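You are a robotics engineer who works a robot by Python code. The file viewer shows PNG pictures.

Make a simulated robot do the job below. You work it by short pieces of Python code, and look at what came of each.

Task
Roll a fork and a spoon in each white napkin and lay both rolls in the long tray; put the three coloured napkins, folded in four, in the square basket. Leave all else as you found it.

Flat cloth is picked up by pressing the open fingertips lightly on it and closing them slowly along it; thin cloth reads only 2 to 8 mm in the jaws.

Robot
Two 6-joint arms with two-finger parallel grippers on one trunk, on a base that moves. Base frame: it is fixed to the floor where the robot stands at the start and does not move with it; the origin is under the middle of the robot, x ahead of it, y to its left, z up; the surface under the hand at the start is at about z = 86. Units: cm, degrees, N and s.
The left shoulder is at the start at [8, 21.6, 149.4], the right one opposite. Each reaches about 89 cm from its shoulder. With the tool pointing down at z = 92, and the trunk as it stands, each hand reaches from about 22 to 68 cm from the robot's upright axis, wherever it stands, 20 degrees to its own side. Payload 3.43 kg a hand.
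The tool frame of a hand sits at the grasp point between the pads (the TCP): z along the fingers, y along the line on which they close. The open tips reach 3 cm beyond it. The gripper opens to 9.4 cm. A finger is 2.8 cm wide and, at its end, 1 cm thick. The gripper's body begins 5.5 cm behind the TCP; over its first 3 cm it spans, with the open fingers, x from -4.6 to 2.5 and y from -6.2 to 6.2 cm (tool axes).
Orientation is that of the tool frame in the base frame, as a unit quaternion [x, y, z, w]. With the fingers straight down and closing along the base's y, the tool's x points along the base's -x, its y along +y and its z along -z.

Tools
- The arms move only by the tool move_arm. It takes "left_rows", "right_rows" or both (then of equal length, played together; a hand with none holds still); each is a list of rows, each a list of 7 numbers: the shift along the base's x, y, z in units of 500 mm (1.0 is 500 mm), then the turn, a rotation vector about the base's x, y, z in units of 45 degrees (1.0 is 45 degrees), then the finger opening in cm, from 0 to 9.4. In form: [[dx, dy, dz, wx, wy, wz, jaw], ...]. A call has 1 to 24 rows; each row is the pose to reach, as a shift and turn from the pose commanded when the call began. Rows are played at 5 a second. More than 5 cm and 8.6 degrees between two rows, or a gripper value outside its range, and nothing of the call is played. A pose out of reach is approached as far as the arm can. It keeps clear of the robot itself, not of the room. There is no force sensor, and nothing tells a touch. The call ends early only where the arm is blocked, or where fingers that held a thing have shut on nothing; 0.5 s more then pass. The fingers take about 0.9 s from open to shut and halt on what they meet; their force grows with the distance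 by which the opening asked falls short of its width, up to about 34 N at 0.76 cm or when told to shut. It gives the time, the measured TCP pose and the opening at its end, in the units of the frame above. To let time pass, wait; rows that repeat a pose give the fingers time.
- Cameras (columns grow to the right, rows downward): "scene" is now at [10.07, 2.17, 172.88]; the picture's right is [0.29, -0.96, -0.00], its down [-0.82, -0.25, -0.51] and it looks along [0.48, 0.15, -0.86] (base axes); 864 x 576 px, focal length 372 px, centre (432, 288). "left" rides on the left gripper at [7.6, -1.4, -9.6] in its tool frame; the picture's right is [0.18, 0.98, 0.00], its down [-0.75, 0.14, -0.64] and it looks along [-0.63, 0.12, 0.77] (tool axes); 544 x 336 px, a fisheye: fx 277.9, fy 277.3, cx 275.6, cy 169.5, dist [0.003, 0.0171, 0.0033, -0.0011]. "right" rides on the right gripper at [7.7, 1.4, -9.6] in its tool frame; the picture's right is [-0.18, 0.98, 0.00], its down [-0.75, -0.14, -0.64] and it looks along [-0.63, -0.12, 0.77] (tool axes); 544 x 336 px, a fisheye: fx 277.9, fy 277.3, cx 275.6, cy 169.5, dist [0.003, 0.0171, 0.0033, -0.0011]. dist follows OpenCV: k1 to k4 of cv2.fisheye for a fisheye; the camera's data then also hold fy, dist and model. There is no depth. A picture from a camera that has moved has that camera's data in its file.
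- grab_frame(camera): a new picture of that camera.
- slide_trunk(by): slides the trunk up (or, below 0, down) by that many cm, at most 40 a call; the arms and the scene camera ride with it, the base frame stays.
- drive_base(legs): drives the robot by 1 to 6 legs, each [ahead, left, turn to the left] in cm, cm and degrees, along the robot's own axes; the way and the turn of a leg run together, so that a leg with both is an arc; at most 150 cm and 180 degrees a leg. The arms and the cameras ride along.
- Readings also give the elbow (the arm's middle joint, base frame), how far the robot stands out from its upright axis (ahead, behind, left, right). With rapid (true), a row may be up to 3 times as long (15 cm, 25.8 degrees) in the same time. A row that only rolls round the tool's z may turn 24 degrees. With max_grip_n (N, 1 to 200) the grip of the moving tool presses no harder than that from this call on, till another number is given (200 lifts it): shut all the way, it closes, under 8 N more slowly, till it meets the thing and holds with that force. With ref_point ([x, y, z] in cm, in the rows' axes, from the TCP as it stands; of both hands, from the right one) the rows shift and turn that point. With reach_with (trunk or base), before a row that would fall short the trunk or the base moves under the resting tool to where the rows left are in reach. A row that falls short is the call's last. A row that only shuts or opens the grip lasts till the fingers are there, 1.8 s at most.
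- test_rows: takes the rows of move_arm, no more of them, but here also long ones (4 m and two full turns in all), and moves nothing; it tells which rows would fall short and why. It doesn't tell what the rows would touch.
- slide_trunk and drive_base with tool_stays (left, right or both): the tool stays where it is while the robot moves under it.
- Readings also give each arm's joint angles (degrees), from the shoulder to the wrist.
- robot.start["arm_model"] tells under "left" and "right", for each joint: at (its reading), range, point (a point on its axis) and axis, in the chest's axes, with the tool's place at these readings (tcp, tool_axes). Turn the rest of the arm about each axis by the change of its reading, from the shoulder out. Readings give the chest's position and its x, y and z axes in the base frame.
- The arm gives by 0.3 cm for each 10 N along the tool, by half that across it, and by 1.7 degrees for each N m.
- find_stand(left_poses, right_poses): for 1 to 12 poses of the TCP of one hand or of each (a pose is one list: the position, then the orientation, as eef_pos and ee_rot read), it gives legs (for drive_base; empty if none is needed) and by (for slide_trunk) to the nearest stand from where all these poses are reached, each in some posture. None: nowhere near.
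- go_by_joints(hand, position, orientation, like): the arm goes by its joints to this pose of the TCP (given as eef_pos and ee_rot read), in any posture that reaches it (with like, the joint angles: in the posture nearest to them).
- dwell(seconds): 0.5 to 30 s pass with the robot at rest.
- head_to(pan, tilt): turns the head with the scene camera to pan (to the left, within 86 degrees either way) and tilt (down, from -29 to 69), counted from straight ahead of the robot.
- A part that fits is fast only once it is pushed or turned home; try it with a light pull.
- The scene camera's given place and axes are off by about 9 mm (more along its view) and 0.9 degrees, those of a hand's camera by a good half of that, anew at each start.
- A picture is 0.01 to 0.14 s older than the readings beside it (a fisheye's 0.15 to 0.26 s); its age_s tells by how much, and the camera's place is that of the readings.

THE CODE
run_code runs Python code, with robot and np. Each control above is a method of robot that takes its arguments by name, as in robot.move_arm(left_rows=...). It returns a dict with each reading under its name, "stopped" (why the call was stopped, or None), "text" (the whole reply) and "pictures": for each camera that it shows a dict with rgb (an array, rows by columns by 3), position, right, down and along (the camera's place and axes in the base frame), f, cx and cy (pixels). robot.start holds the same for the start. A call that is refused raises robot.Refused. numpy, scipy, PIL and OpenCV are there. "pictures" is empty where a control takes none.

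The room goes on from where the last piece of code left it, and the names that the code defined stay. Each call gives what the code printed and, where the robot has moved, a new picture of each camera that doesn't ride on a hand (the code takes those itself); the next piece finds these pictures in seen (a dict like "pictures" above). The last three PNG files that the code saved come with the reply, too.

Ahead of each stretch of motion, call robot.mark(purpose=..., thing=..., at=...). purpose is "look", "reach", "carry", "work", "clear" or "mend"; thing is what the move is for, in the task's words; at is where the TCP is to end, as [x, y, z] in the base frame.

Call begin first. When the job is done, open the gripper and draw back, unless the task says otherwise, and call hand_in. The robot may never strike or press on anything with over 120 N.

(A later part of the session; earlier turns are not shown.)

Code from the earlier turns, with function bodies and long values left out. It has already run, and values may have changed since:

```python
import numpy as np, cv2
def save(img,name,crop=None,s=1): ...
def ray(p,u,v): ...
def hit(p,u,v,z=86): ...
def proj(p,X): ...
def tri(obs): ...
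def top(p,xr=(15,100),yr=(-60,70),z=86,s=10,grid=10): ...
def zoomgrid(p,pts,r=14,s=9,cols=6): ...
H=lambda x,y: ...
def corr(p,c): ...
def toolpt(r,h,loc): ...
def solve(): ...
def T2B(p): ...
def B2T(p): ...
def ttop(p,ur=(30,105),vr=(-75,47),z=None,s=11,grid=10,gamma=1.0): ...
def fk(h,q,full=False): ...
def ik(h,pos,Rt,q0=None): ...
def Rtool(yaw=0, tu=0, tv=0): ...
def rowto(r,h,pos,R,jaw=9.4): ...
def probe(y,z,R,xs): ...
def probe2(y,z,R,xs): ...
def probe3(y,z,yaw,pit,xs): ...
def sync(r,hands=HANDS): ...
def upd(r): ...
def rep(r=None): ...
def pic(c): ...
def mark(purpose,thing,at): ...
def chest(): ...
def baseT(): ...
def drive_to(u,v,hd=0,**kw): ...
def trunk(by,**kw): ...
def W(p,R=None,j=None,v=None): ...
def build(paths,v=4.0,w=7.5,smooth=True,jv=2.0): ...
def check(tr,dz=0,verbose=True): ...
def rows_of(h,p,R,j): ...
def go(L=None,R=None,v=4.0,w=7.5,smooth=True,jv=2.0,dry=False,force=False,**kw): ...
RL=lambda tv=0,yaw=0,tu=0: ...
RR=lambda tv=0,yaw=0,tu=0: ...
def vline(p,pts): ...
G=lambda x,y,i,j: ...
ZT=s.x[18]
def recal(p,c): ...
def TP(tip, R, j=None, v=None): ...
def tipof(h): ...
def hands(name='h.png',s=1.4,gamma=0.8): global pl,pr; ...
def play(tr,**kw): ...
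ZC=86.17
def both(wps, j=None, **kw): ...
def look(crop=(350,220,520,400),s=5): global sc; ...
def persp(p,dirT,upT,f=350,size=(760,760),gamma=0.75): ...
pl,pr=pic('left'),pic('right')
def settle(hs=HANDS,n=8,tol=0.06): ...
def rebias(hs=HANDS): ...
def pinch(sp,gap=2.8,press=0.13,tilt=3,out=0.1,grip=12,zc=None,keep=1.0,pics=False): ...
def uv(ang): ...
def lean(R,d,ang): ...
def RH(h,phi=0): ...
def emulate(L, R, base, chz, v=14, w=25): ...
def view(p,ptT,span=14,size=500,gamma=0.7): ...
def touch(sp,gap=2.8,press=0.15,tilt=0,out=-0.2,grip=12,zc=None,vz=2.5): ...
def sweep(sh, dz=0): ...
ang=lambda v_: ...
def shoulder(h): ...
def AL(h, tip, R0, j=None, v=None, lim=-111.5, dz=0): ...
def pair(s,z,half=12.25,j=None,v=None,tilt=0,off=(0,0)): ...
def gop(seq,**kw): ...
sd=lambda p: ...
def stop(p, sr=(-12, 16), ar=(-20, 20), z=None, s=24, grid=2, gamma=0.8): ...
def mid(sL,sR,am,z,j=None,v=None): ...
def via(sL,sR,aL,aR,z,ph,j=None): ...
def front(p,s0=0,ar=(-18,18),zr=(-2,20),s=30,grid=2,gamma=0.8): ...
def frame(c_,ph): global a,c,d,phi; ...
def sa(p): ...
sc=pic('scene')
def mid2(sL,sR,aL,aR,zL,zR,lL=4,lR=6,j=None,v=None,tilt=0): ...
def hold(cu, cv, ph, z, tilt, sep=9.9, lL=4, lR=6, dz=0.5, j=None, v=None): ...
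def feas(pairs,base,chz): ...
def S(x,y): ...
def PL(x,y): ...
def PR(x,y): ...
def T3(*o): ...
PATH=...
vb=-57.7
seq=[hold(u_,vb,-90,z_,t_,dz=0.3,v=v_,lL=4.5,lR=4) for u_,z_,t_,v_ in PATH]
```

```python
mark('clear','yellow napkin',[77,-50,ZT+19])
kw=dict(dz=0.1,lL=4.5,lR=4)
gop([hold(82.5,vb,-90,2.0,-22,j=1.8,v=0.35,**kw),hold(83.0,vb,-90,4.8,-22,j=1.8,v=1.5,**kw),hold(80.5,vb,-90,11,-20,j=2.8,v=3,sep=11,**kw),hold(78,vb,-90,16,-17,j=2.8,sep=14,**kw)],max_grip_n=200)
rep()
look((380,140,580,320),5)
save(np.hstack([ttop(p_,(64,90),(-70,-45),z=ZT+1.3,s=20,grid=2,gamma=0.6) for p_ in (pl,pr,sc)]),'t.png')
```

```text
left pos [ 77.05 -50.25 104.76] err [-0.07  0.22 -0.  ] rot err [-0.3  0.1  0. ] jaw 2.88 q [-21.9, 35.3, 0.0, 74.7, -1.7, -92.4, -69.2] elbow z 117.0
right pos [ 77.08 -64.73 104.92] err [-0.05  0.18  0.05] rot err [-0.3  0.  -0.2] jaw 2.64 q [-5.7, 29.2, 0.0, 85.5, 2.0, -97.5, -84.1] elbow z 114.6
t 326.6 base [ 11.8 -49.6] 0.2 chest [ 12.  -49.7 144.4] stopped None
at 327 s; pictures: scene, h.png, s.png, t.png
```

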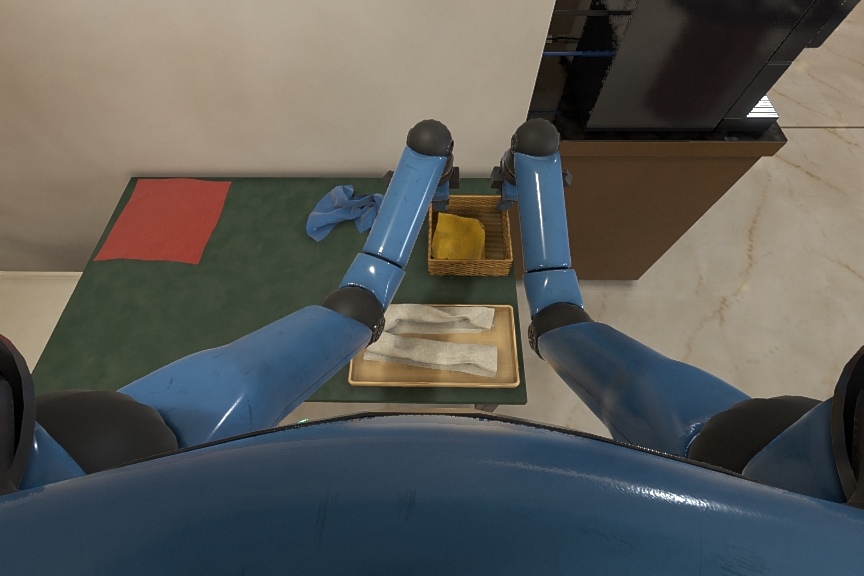

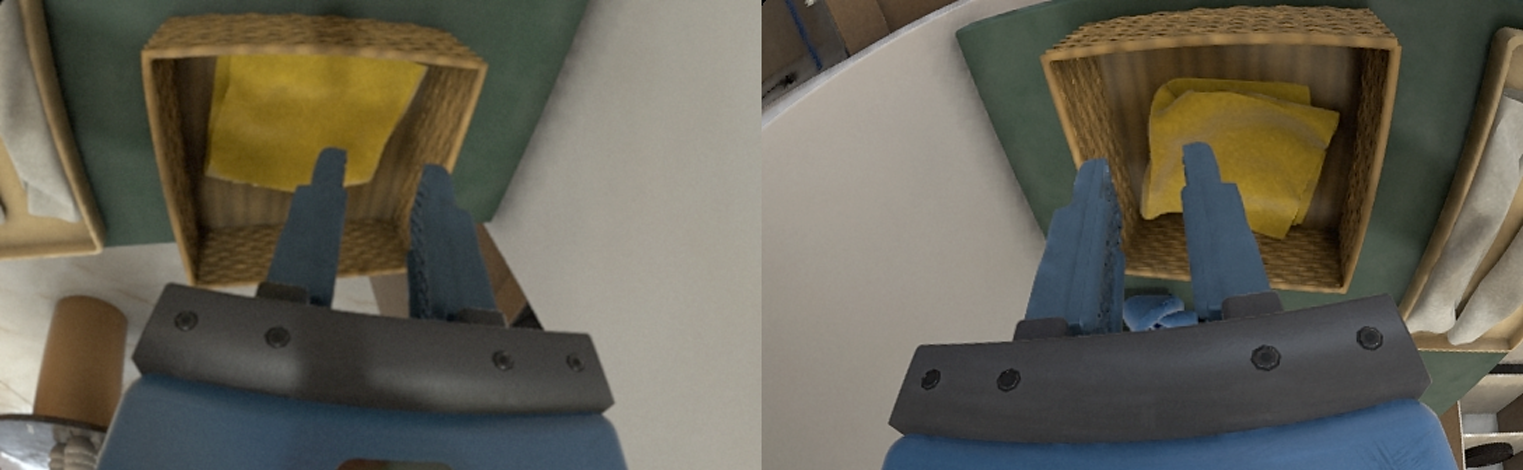

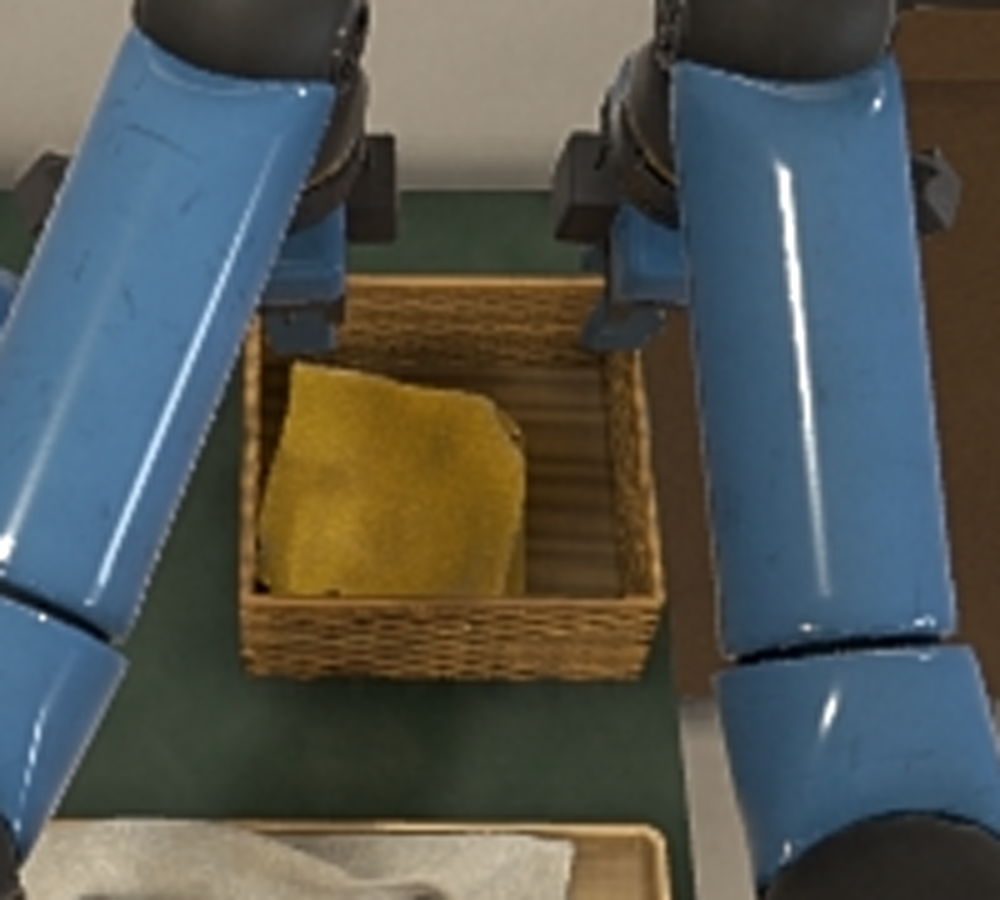

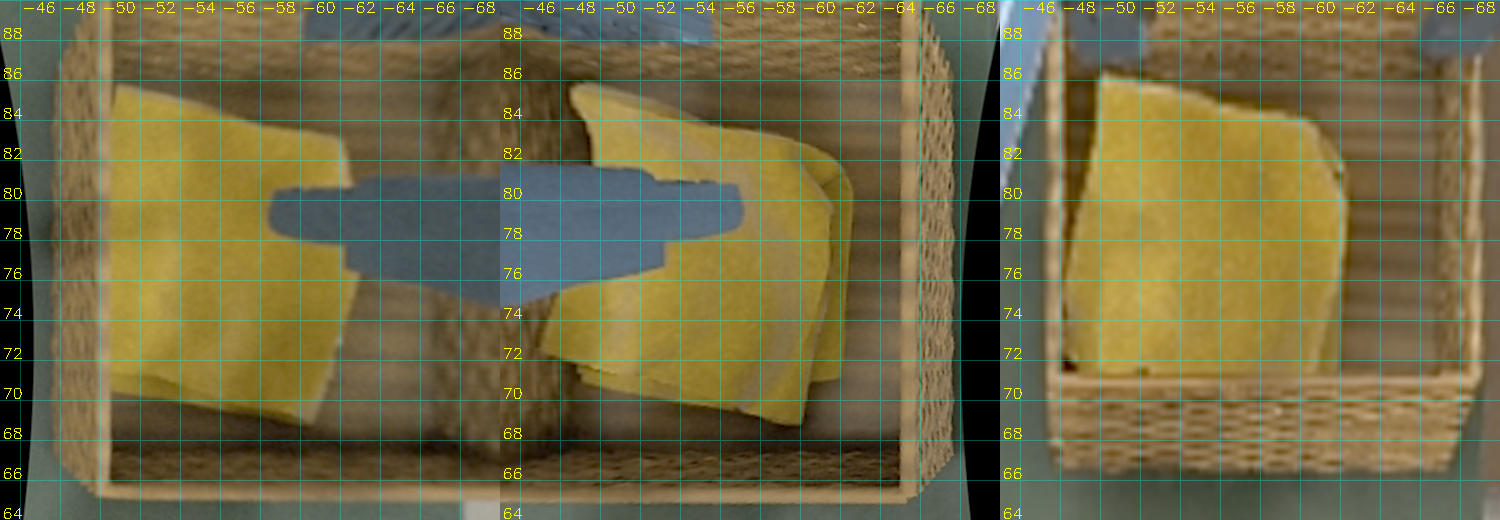

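```python
save(ttop(sc,(70,102),(-42,-8),z=ZT+0.5,s=28,grid=2,gamma=0.7),'t.png')
for base,chz in (((16,-15),141),((16,-15),139),((16,-17),140)):
    P=[(TP([79,-17.8,ZC],RH('left',56)),TP([82.3,-29.2,ZC],RH('right',-60)))]
    print(base,chz,feas(P,base,chz))
```

```text
(16, -15) 141 [(np.float64(0.0), 26, -77, 35), (np.float64(0.0), 39, -83, 32)]
(16, -15) 139 [(np.float64(0.0), 36, -83, 31), (np.float64(0.0), 45, -87, 29)]
(16, -17) 140 [(np.float64(0.0), 38, -83, 31), (np.float64(0.0), 40, -84, 31)]
at 327 s; pictures: t.png
```

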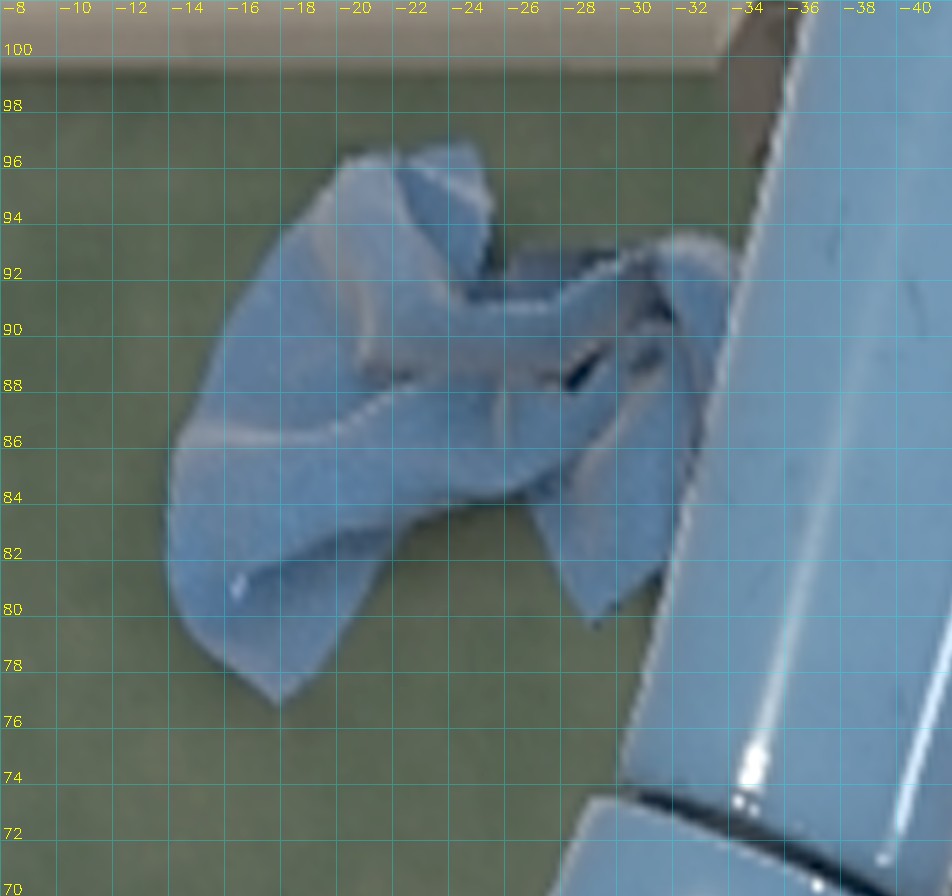

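```python
mark('reach','blue napkin',[79,-18,ZC+3])
r=robot.drive_base(legs=[[0,17,0],[4.3,17.1,0]]);upd(r);sync(r);rep()
trunk(-4.5)
go([TP([78,-16.5,ZT+7],RH('left',50),2.8)],[TP([80.5,-32,ZT+7],RH('right',-55),2.8)])
rep()
look((340,140,560,320),5)
save(np.hstack([ttop(p_,(72,98),(-38,-10),z=ZT+0.5,s=26,grid=2,gamma=0.7) for p_ in (pl,pr)]),'t.png')
```

```text
left pos [ 81.29 -15.73 104.78] err [0. 0. 0.] rot err [0. 0. 0.] jaw 2.88 q [-22.0, 35.5, 0.0, 74.5, -2.0, -92.5, -69.2] elbow z 117.0
right pos [ 81.34 -30.18 104.9 ] err [0. 0. 0.] rot err [0. 0. 0.] jaw 2.64 q [-5.7, 29.2, 0.0, 85.4, 2.0, -97.4, -84.1] elbow z 114.6
t 329.8 base [ 15.9 -15.4] 0.6 chest [ 16.2 -15.3 144.4] stopped None
left pos [ 78.02 -16.49  95.8 ] err [ 0.02  0.01 -0.1 ] rot err [-0.1  0.2  0. ] jaw 2.88 q [-23.0, 41.1, 0.0, 57.9, 0.2, -99.1, -17.3] elbow z 115.0
right pos [ 80.55 -32.03  95.83] err [ 0.05 -0.03 -0.07] rot err [ 0.1  0.  -0.2] jaw 2.64 q [-4.7, 36.9, 0.0, 65.6, 0.1, -102.5, -29.8] elbow z 113.1
t 333.2 base [ 15.9 -15.5] 0.6 chest [ 16.2 -15.5 139.9] stopped None
at 333 s; pictures: scene, h.png, s.png, t.png
```

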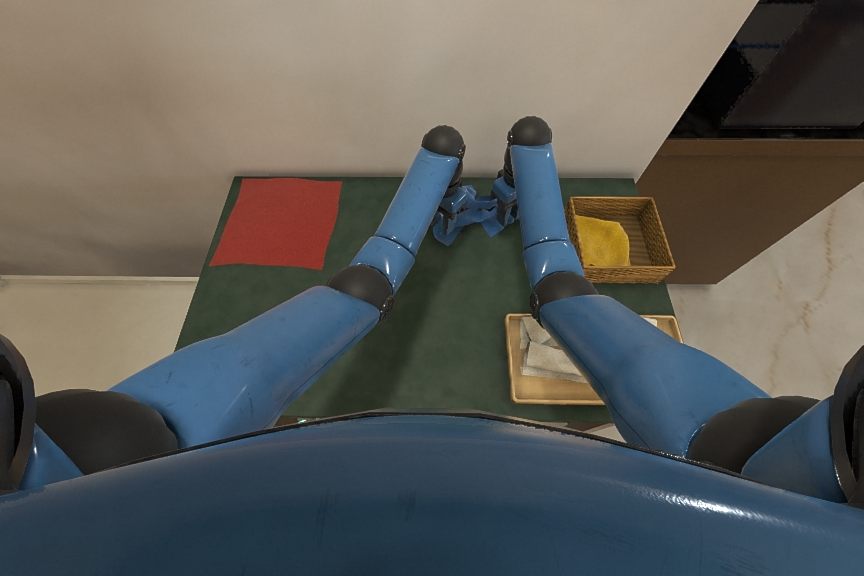

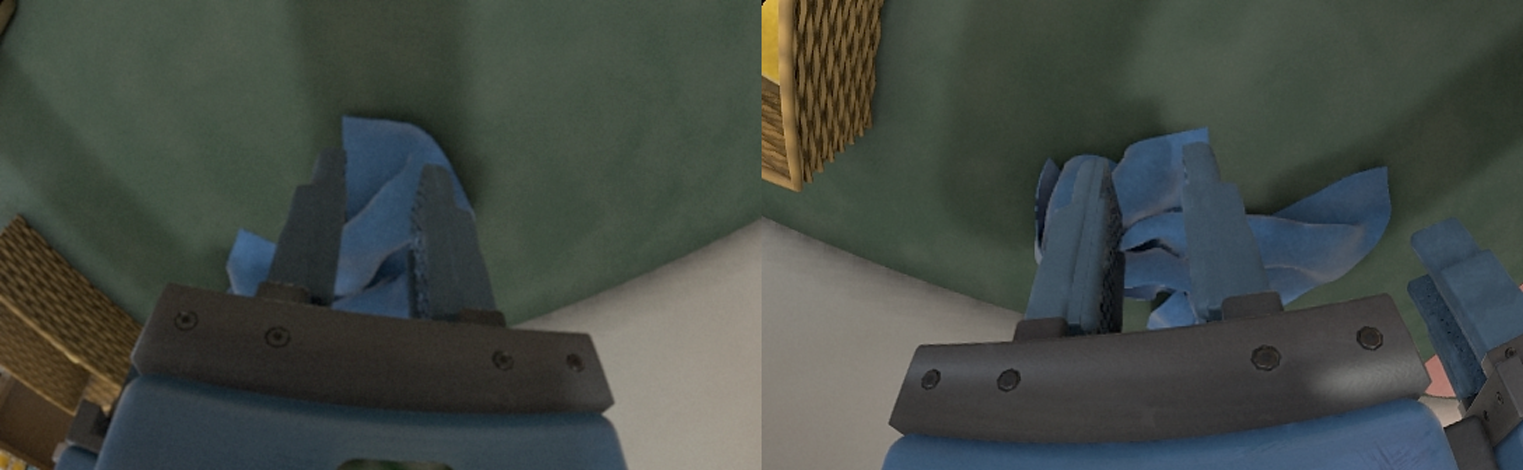

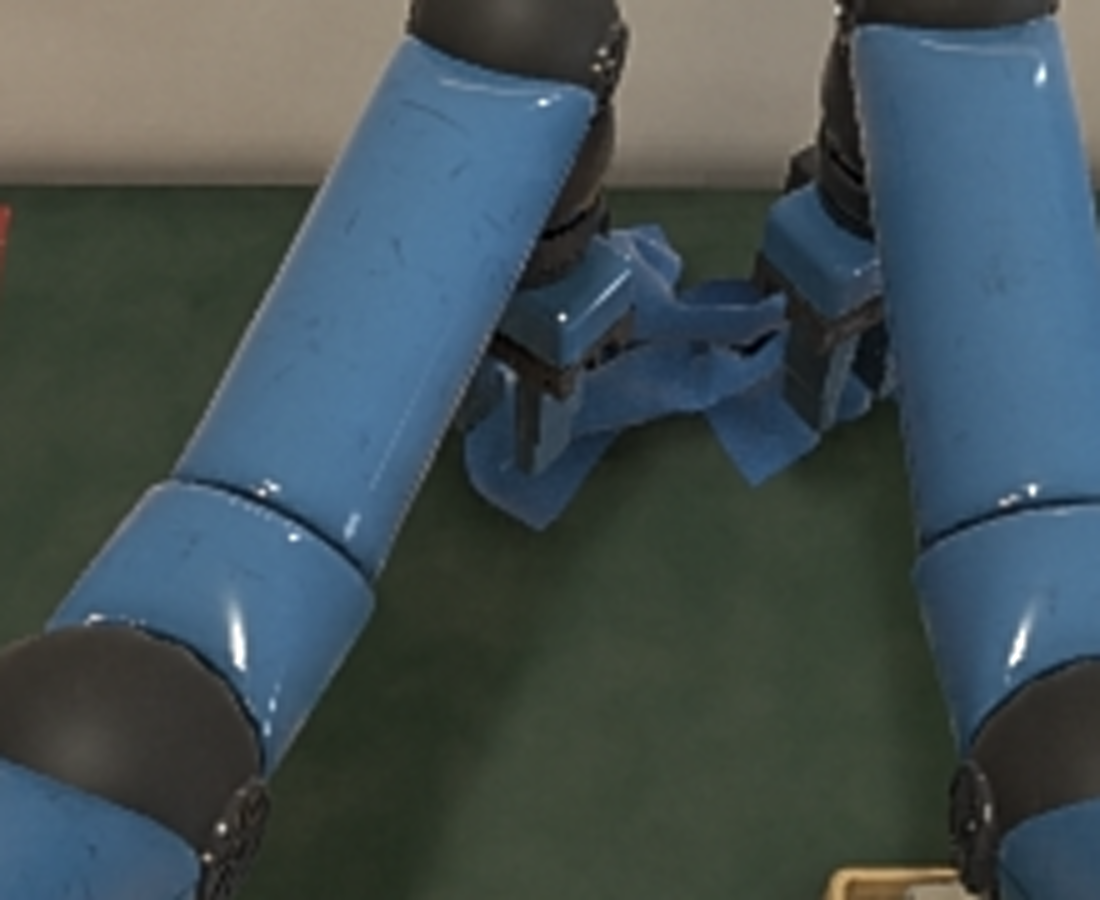

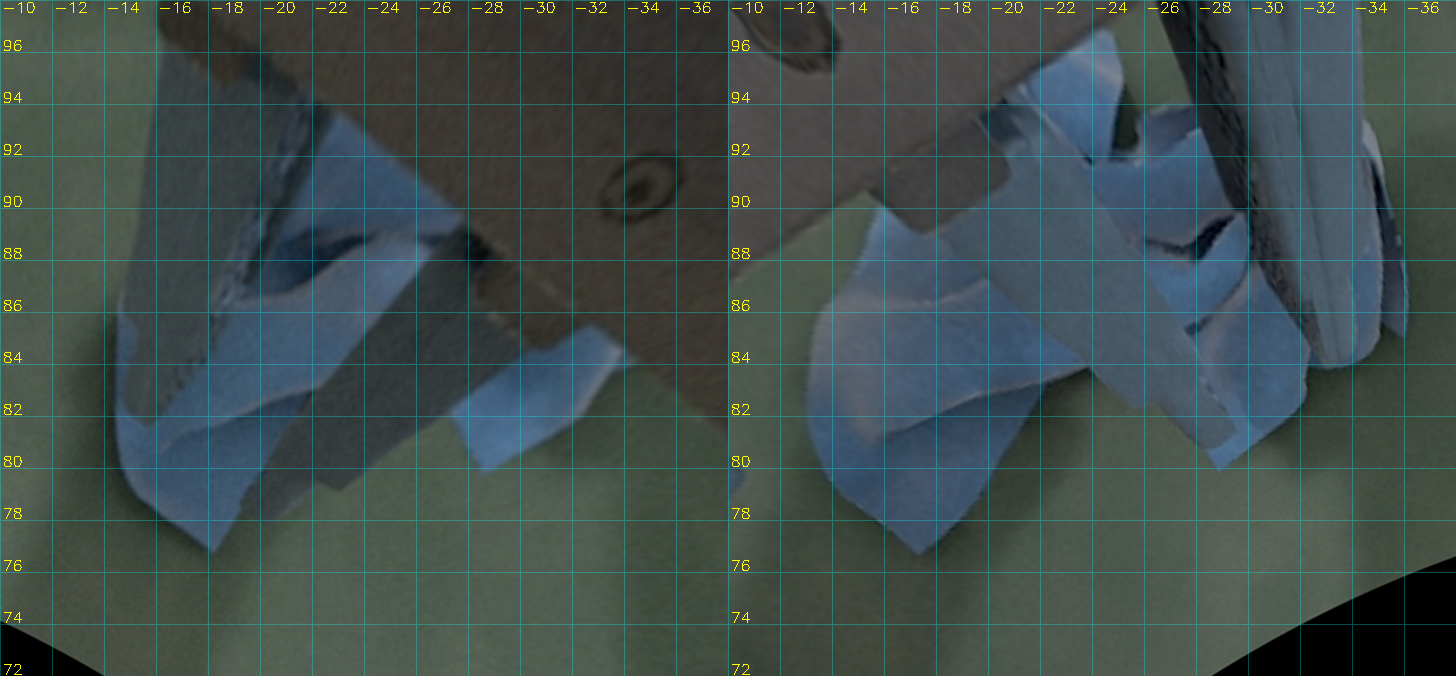

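```python
def S(x,y,x0=340,y0=140,k=5): return (sc,x0+x/k,y0+y/k)
print('E',T3(PL(343,116),PR(1388,167),S(540,528)))
print('F',T3(PL(241,229),PR(1207,128),S(755,486)))
save(np.hstack([ttop(pl,(74,86),(-23,-11),z=ZT+1.0,s=40,grid=1,gamma=0.6),ttop(pr,(74,86),(-23,-11),z=ZT+1.0,s=40,grid=1,gamma=0.6),ttop(sc,(74,86),(-23,-11),z=ZT+1.0,s=40,grid=1,gamma=0.6)]),'t.png')
save(np.hstack([ttop(p_,(77,89),(-36,-24),z=ZT+0.3,s=40,grid=1,gamma=0.6) for p_ in (pl,pr,sc)]),'t2.png')
```

```text
E (array([ 76.5, -18. ,   1.3]), [0.08, 0.07, 0.13])
F (array([ 80. , -28.9,   0.2]), [0.08, 0.15, 0.21])
at 333 s; pictures: t.png, t2.png
```

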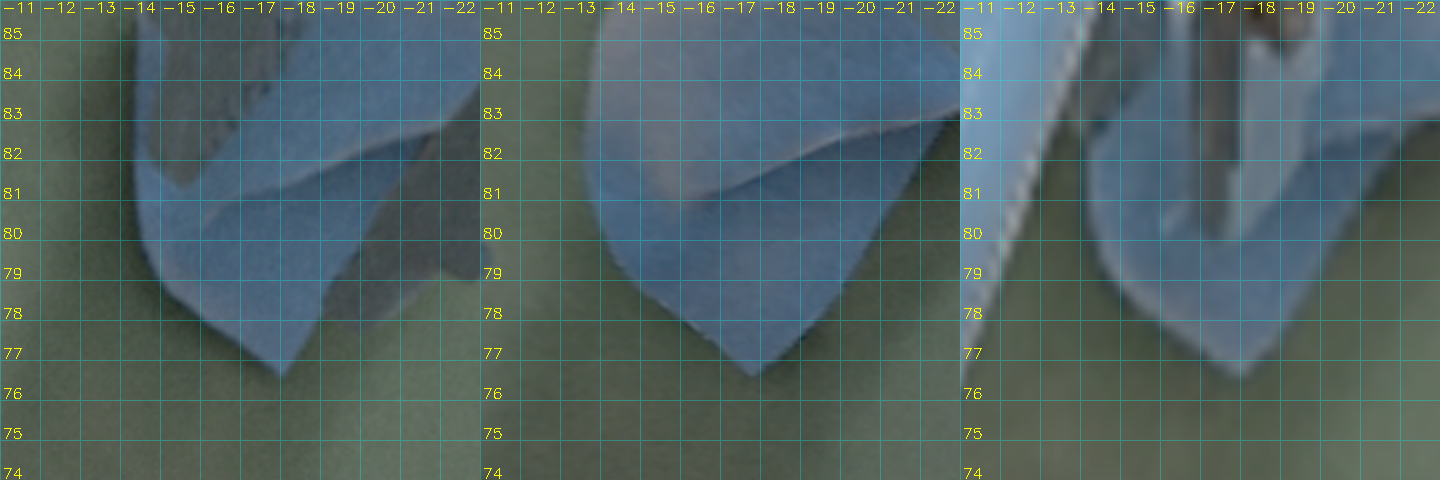

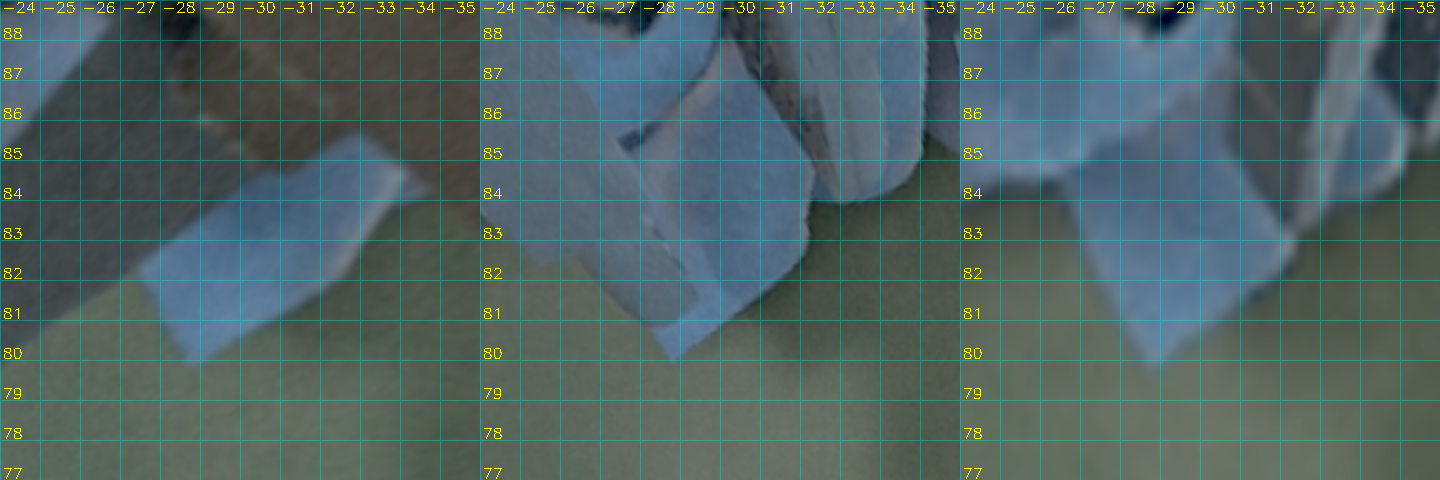

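```python
F_=np.array([80.0,-28.9]);tF=uv(28);nF=uv(-62)
eF=F_+1.75*tF
mark('reach','blue napkin',[*(eF+2.9*nF),ZC+3])
pinch({'right':(eF,nF,90-62)},gap=2.8,press=0.13,tilt=0,out=-0.25,pics=True)
hands()
```

```text
touch [array([0.1 , 0.04, 0.19])]
left pos [ 77.88 -16.47  95.88] err [-0.12  0.03 -0.02] rot err [-0.2  0.1 -0.2] jaw 2.88 q [-23.0, 41.0, 0.0, 58.2, 0.2, -99.2, -17.4] elbow z 114.9
right pos [ 83.05 -30.54  89.25] err [0.12 0.14 0.21] rot err [-0.2 -0.3  0.1] jaw 0.0 q [-6.1, 44.2, 0.0, 40.1, -0.2, -84.2, -21.8] elbow z 116.5
t 342.9 base [ 15.9 -15.5] 0.6 chest [ 16.  -15.4 139.9] stopped None
at 343 s; pictures: scene, h0.png, h.png
```

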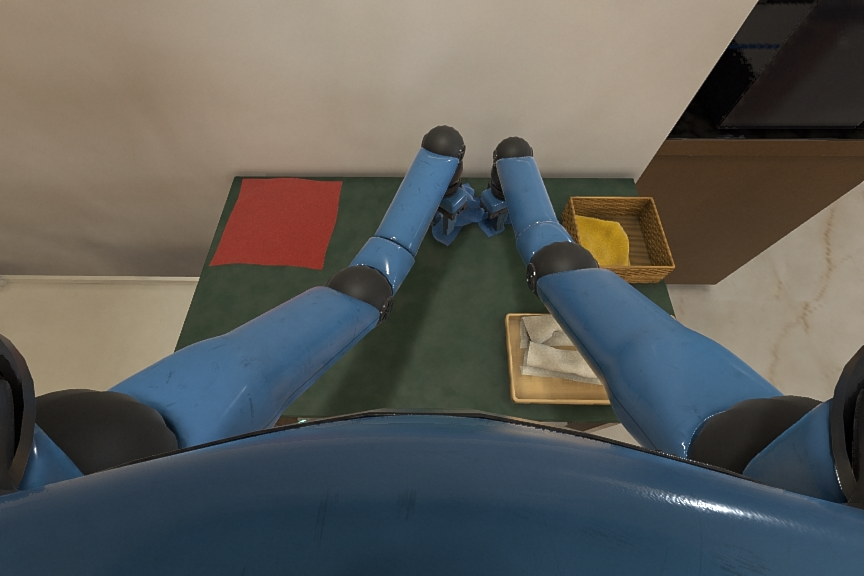

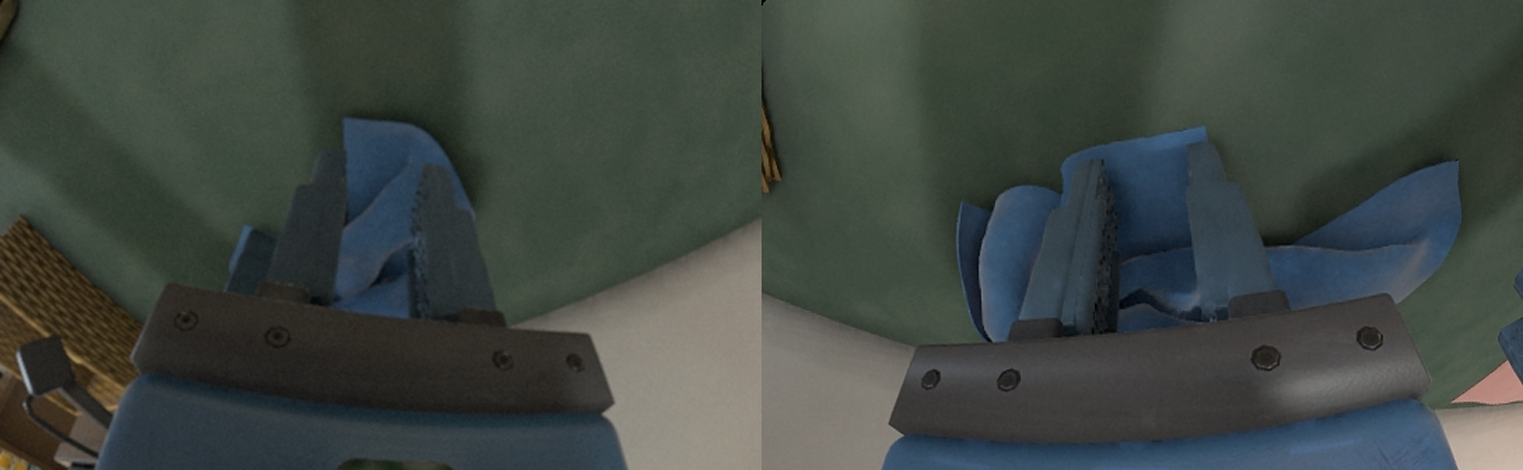

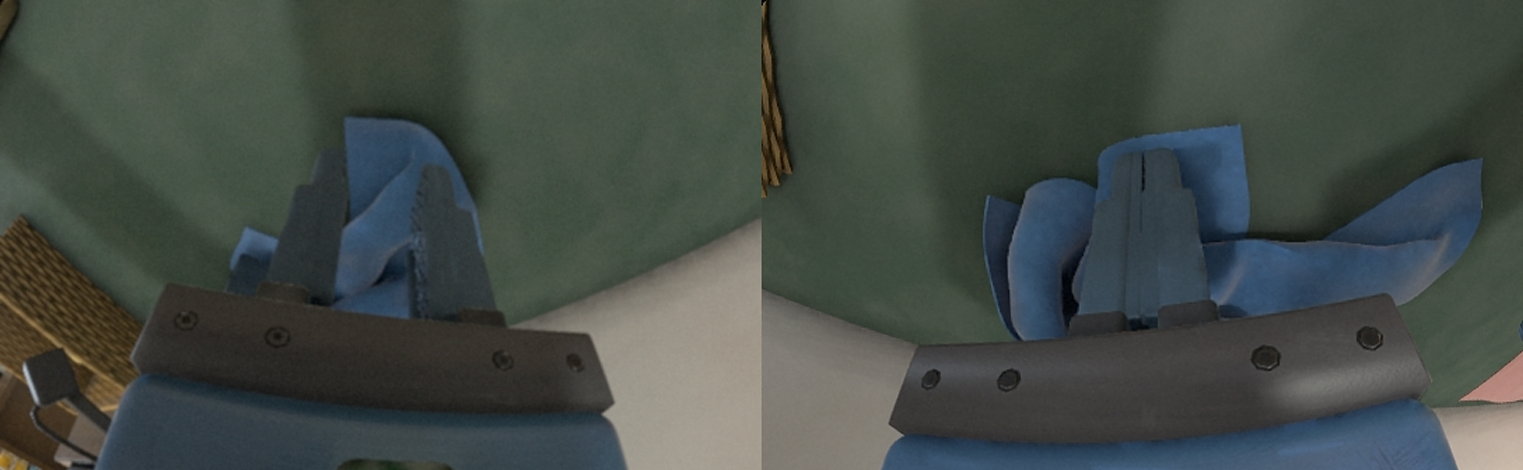

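```python
R_=RH('right',-62);p1=F_+1.6*tF+1.4*nF;p2=p1+4*uv(150)
mark('mend','blue napkin',[*p2,ZC+3])
go(None,[TP([*(F_+1.75*tF+2.7*nF),ZC+0.7],R_,0,1),TP([*p1,ZC+0.7],R_,0,1),TP([*p1,ZC-0.1],R_,0,0.5)],smooth=False)
go(None,[TP([*p2,ZC-0.1],R_,0,0.7)],smooth=False);rep()
go(None,[TP([*p2,ZC+1.0],R_,0,1),TP([*(p2+0.25*nF),ZC+2.2],R_,2.8,1)],jv=10,max_grip_n=200)
rep();hands()
save(np.hstack([ttop(p_,(73,87),(-34,-20),z=ZT+0.3,s=36,grid=1,gamma=0.6) for p_ in (pl,pr,pic('scene'))]),'t2.png')
```

```text
left pos [ 77.93 -16.5   95.85] err [-0.07  0.   -0.05] rot err [-0.2  0.1 -0.2] jaw 2.88 q [-23.0, 41.0, 0.0, 58.2, 0.2, -99.3, -17.4] elbow z 115.0
right pos [ 78.78 -27.4   89.19] err [ 0.18 -0.02  0.12] rot err [-0.3 -0.   0. ] jaw 0.0 q [-9.8, 34.4, 0.0, 58.0, -0.3, -92.4, -17.9] elbow z 112.1
t 345.9 base [ 15.9 -15.5] 0.6 chest [ 16.1 -15.5 139.9] stopped None
left pos [ 77.96 -16.49  95.83] err [-0.04  0.01 -0.07] rot err [-0.2  0.1 -0.2] jaw 2.88 q [-23.0, 41.0, 0.0, 58.2, 0.2, -99.3, -17.4] elbow z 114.9
right pos [ 78.79 -27.66  91.28] err [ 0.07 -0.05 -0.09] rot err [ 0.  -0.1  0. ] jaw 2.79 q [-9.4, 34.0, 0.0, 62.5, 0.0, -96.4, -18.3] elbow z 111.9
t 346.7 base [ 15.9 -15.5] 0.6 chest [ 16.2 -15.5 139.9] stopped None
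at 347 s; pictures: scene, h.png, t2.png
```

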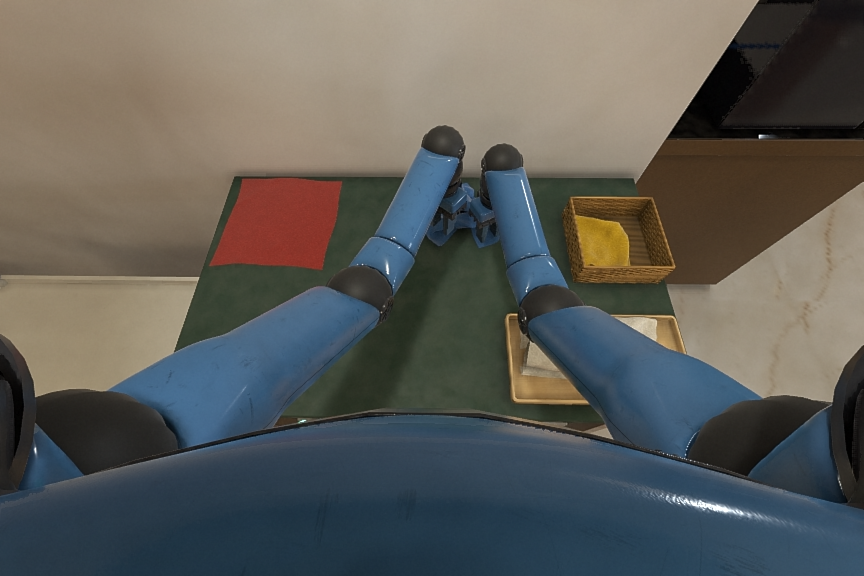

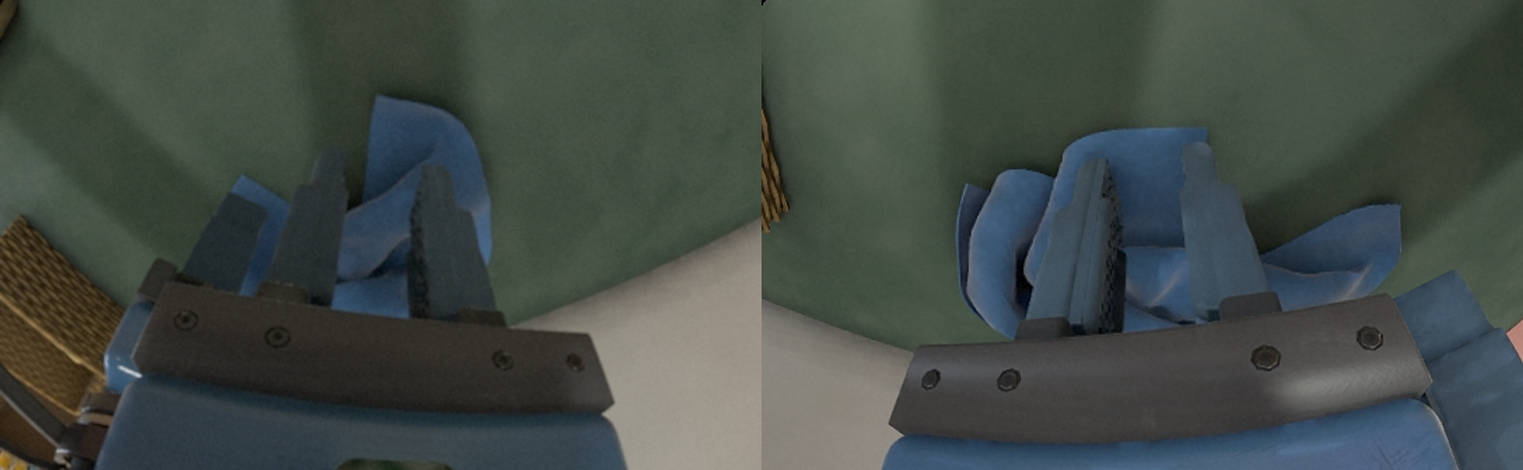

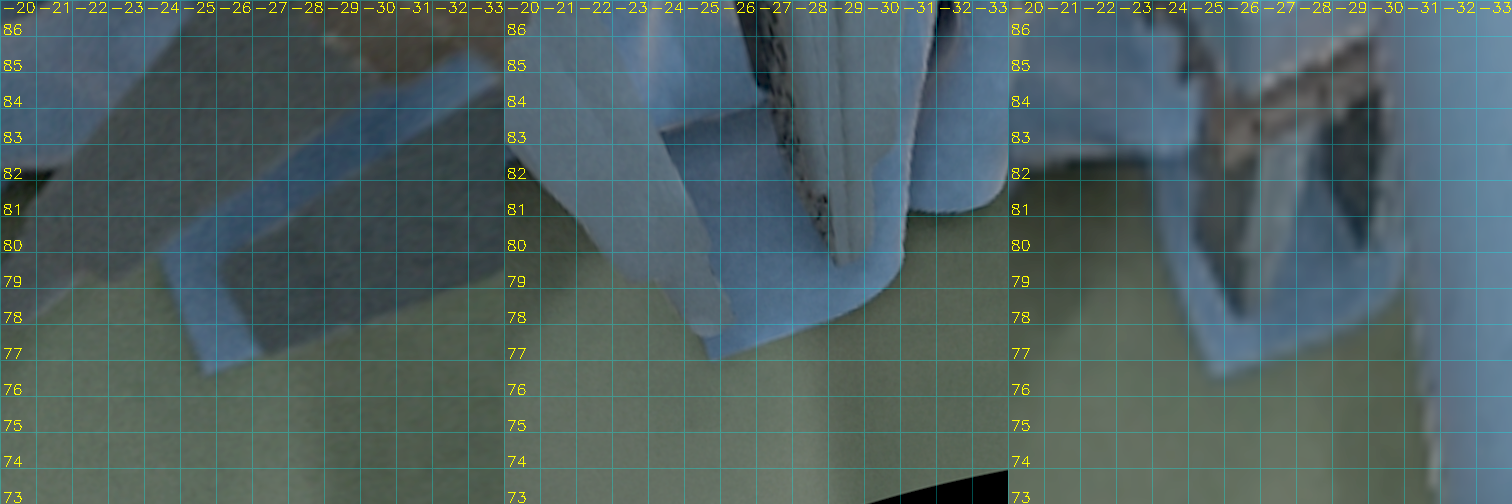

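```python
F_=np.array([76.85,-25.8]);tF=uv(20);nF=uv(-70)
eF=F_+1.75*tF
go([TP([76.8,-13.3,ZT+7],RH('left',55),2.8)],[TP([*(eF+1.7*nF),ZC+2.0],RH('right',-70),2.8)])
mark('reach','blue napkin',[*(eF+2.9*nF),ZC+3])
pinch({'right':(eF,nF,90-70)},gap=2.7,press=0.14,tilt=0.4,out=-0.3,pics=True)
hands()
```

```text
touch [array([ 0.1 , -0.02,  0.18])]
left pos [ 76.72 -13.29  95.84] err [-0.08  0.01 -0.06] rot err [-0.3 -0.  -0.1] jaw 2.88 q [-20.4, 36.2, 0.0, 66.8, 0.2, -102.9, -14.9] elbow z 112.8
right pos [ 79.58 -27.84  89.2 ] err [0.1  0.06 0.17] rot err [ 0.  -0.2  0.1] jaw 0.18 q [-9.2, 35.8, 0.0, 55.6, -0.3, -91.1, -10.6] elbow z 112.6
t 351.8 base [ 15.9 -15.5] 0.6 chest [ 16.1 -15.4 139.9] stopped None
at 352 s; pictures: scene, h0.png, h.png
```

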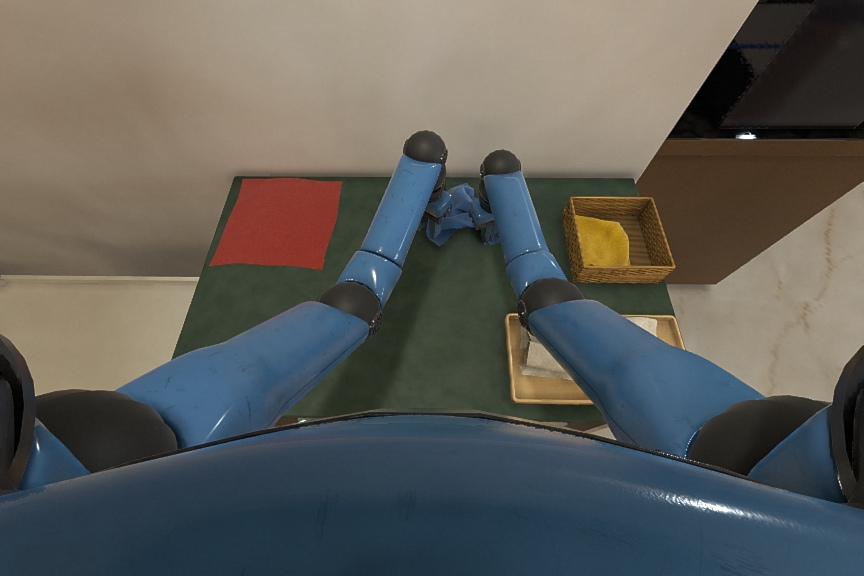

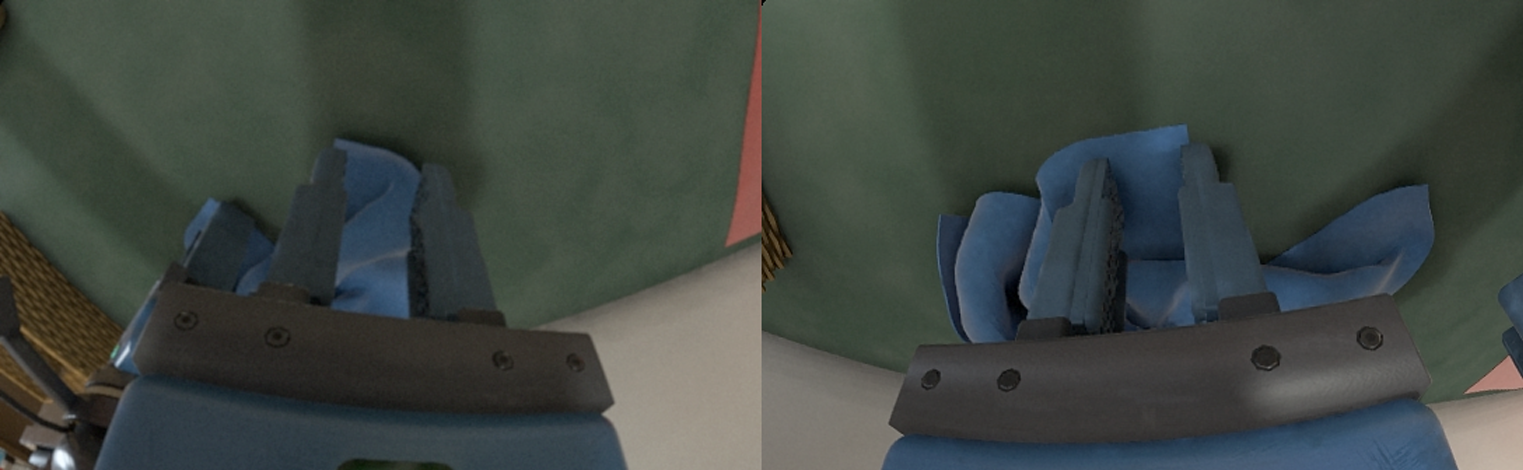

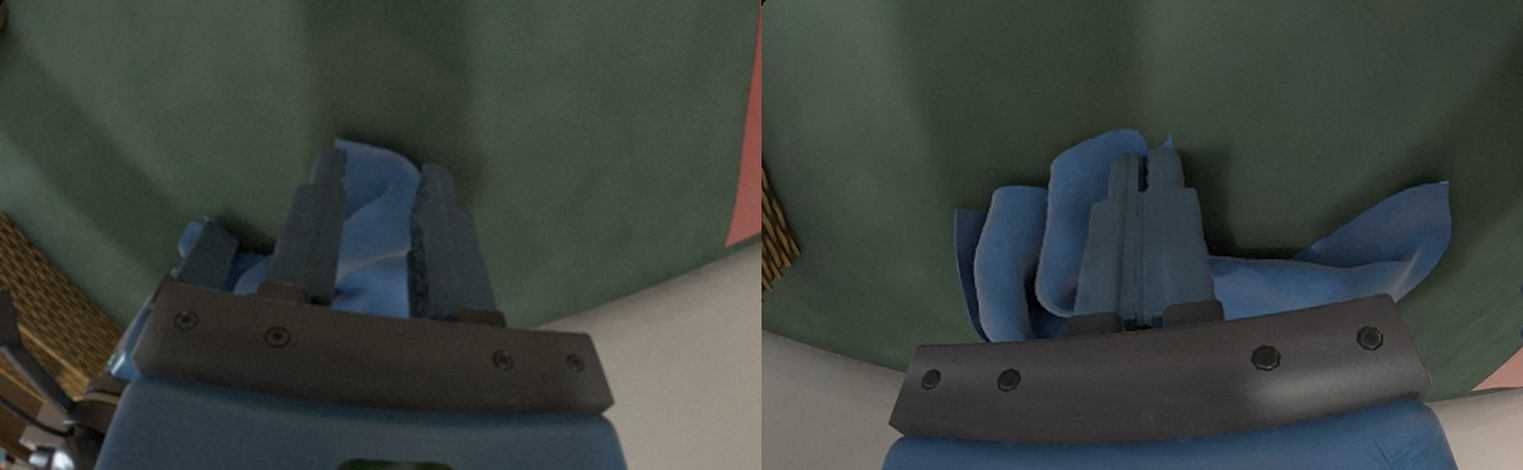

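```python
sc=pic('scene')
print('E',T3(PL(336,139),PR(1449,182)))
save(np.hstack([ttop(p_,(73,85),(-22,-10),z=ZT+1.0,s=40,grid=1,gamma=0.6) for p_ in (pl,pr,sc)]),'t.png')
save(np.hstack([view(pr,[78,-16,ZT+1],span=12,size=700,gamma=0.6),view(pl,[78,-16,ZT+1],span=12,size=700,gamma=0.6)]),'v.png')
```

```text
E (array([ 76.4, -15.8,   1.5]), [0.03, 0.03])
at 352 s; pictures: t.png, v.png
```

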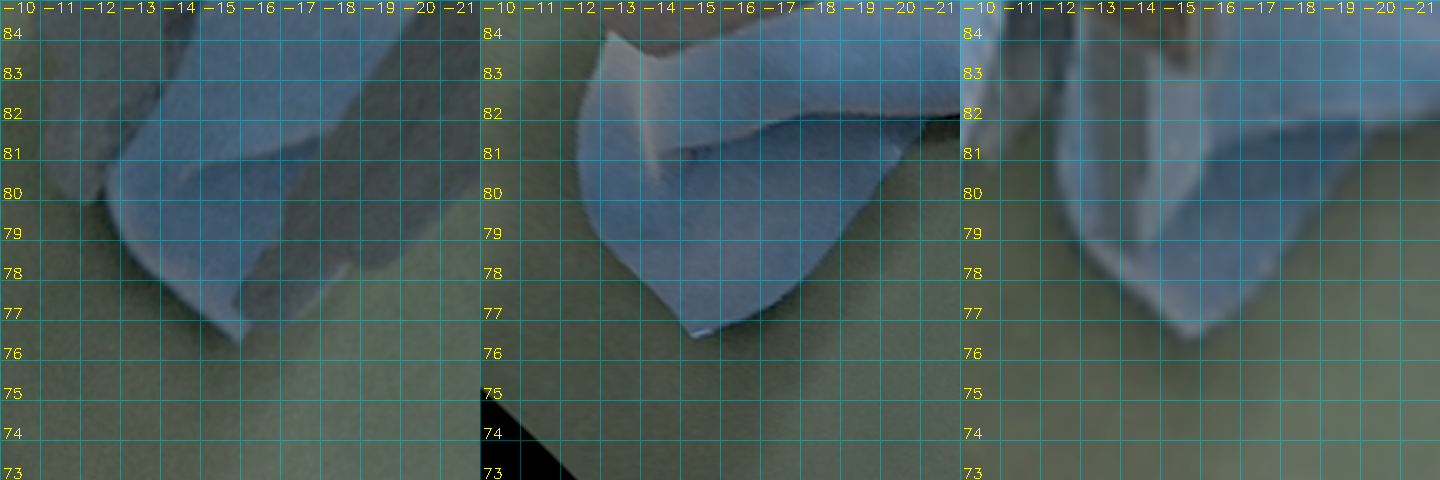

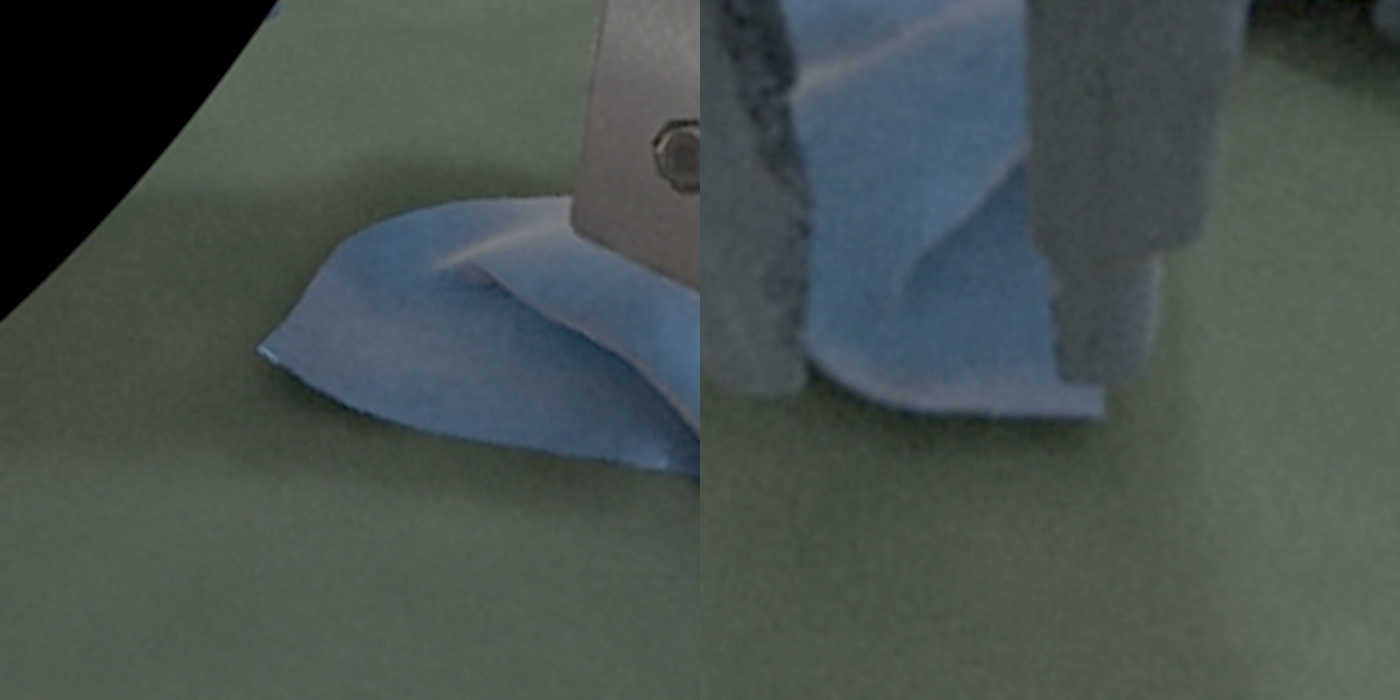

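```python
E_=np.array([76.0,-15.7]);tE=uv(-34);nE=uv(56)
eE=E_+1.6*tE
mark('reach','blue napkin',[*(eE+2.9*nE),ZC+3])
t_=tipof('right')
go([TP([*(eE+1.75*nE),ZT+3.0],RH('left',56),2.7)],[TP(t_+[0,-1.8,3.0],RH('right',-65),0)],v=2.5)
hands('h1.png');print('E',T3(PL(336,139),PR(1449,182)))
save(np.hstack([ttop(p_,(73,85),(-22,-10),z=ZT+1.0,s=40,grid=1,gamma=0.6) for p_ in (pl,pr,pic('scene'))]),'t.png')
```

```text
E (array([ 75.9, -15.9,   2.6]), [0.1, 0.1])
at 353 s; pictures: scene, h1.png, t.png
```

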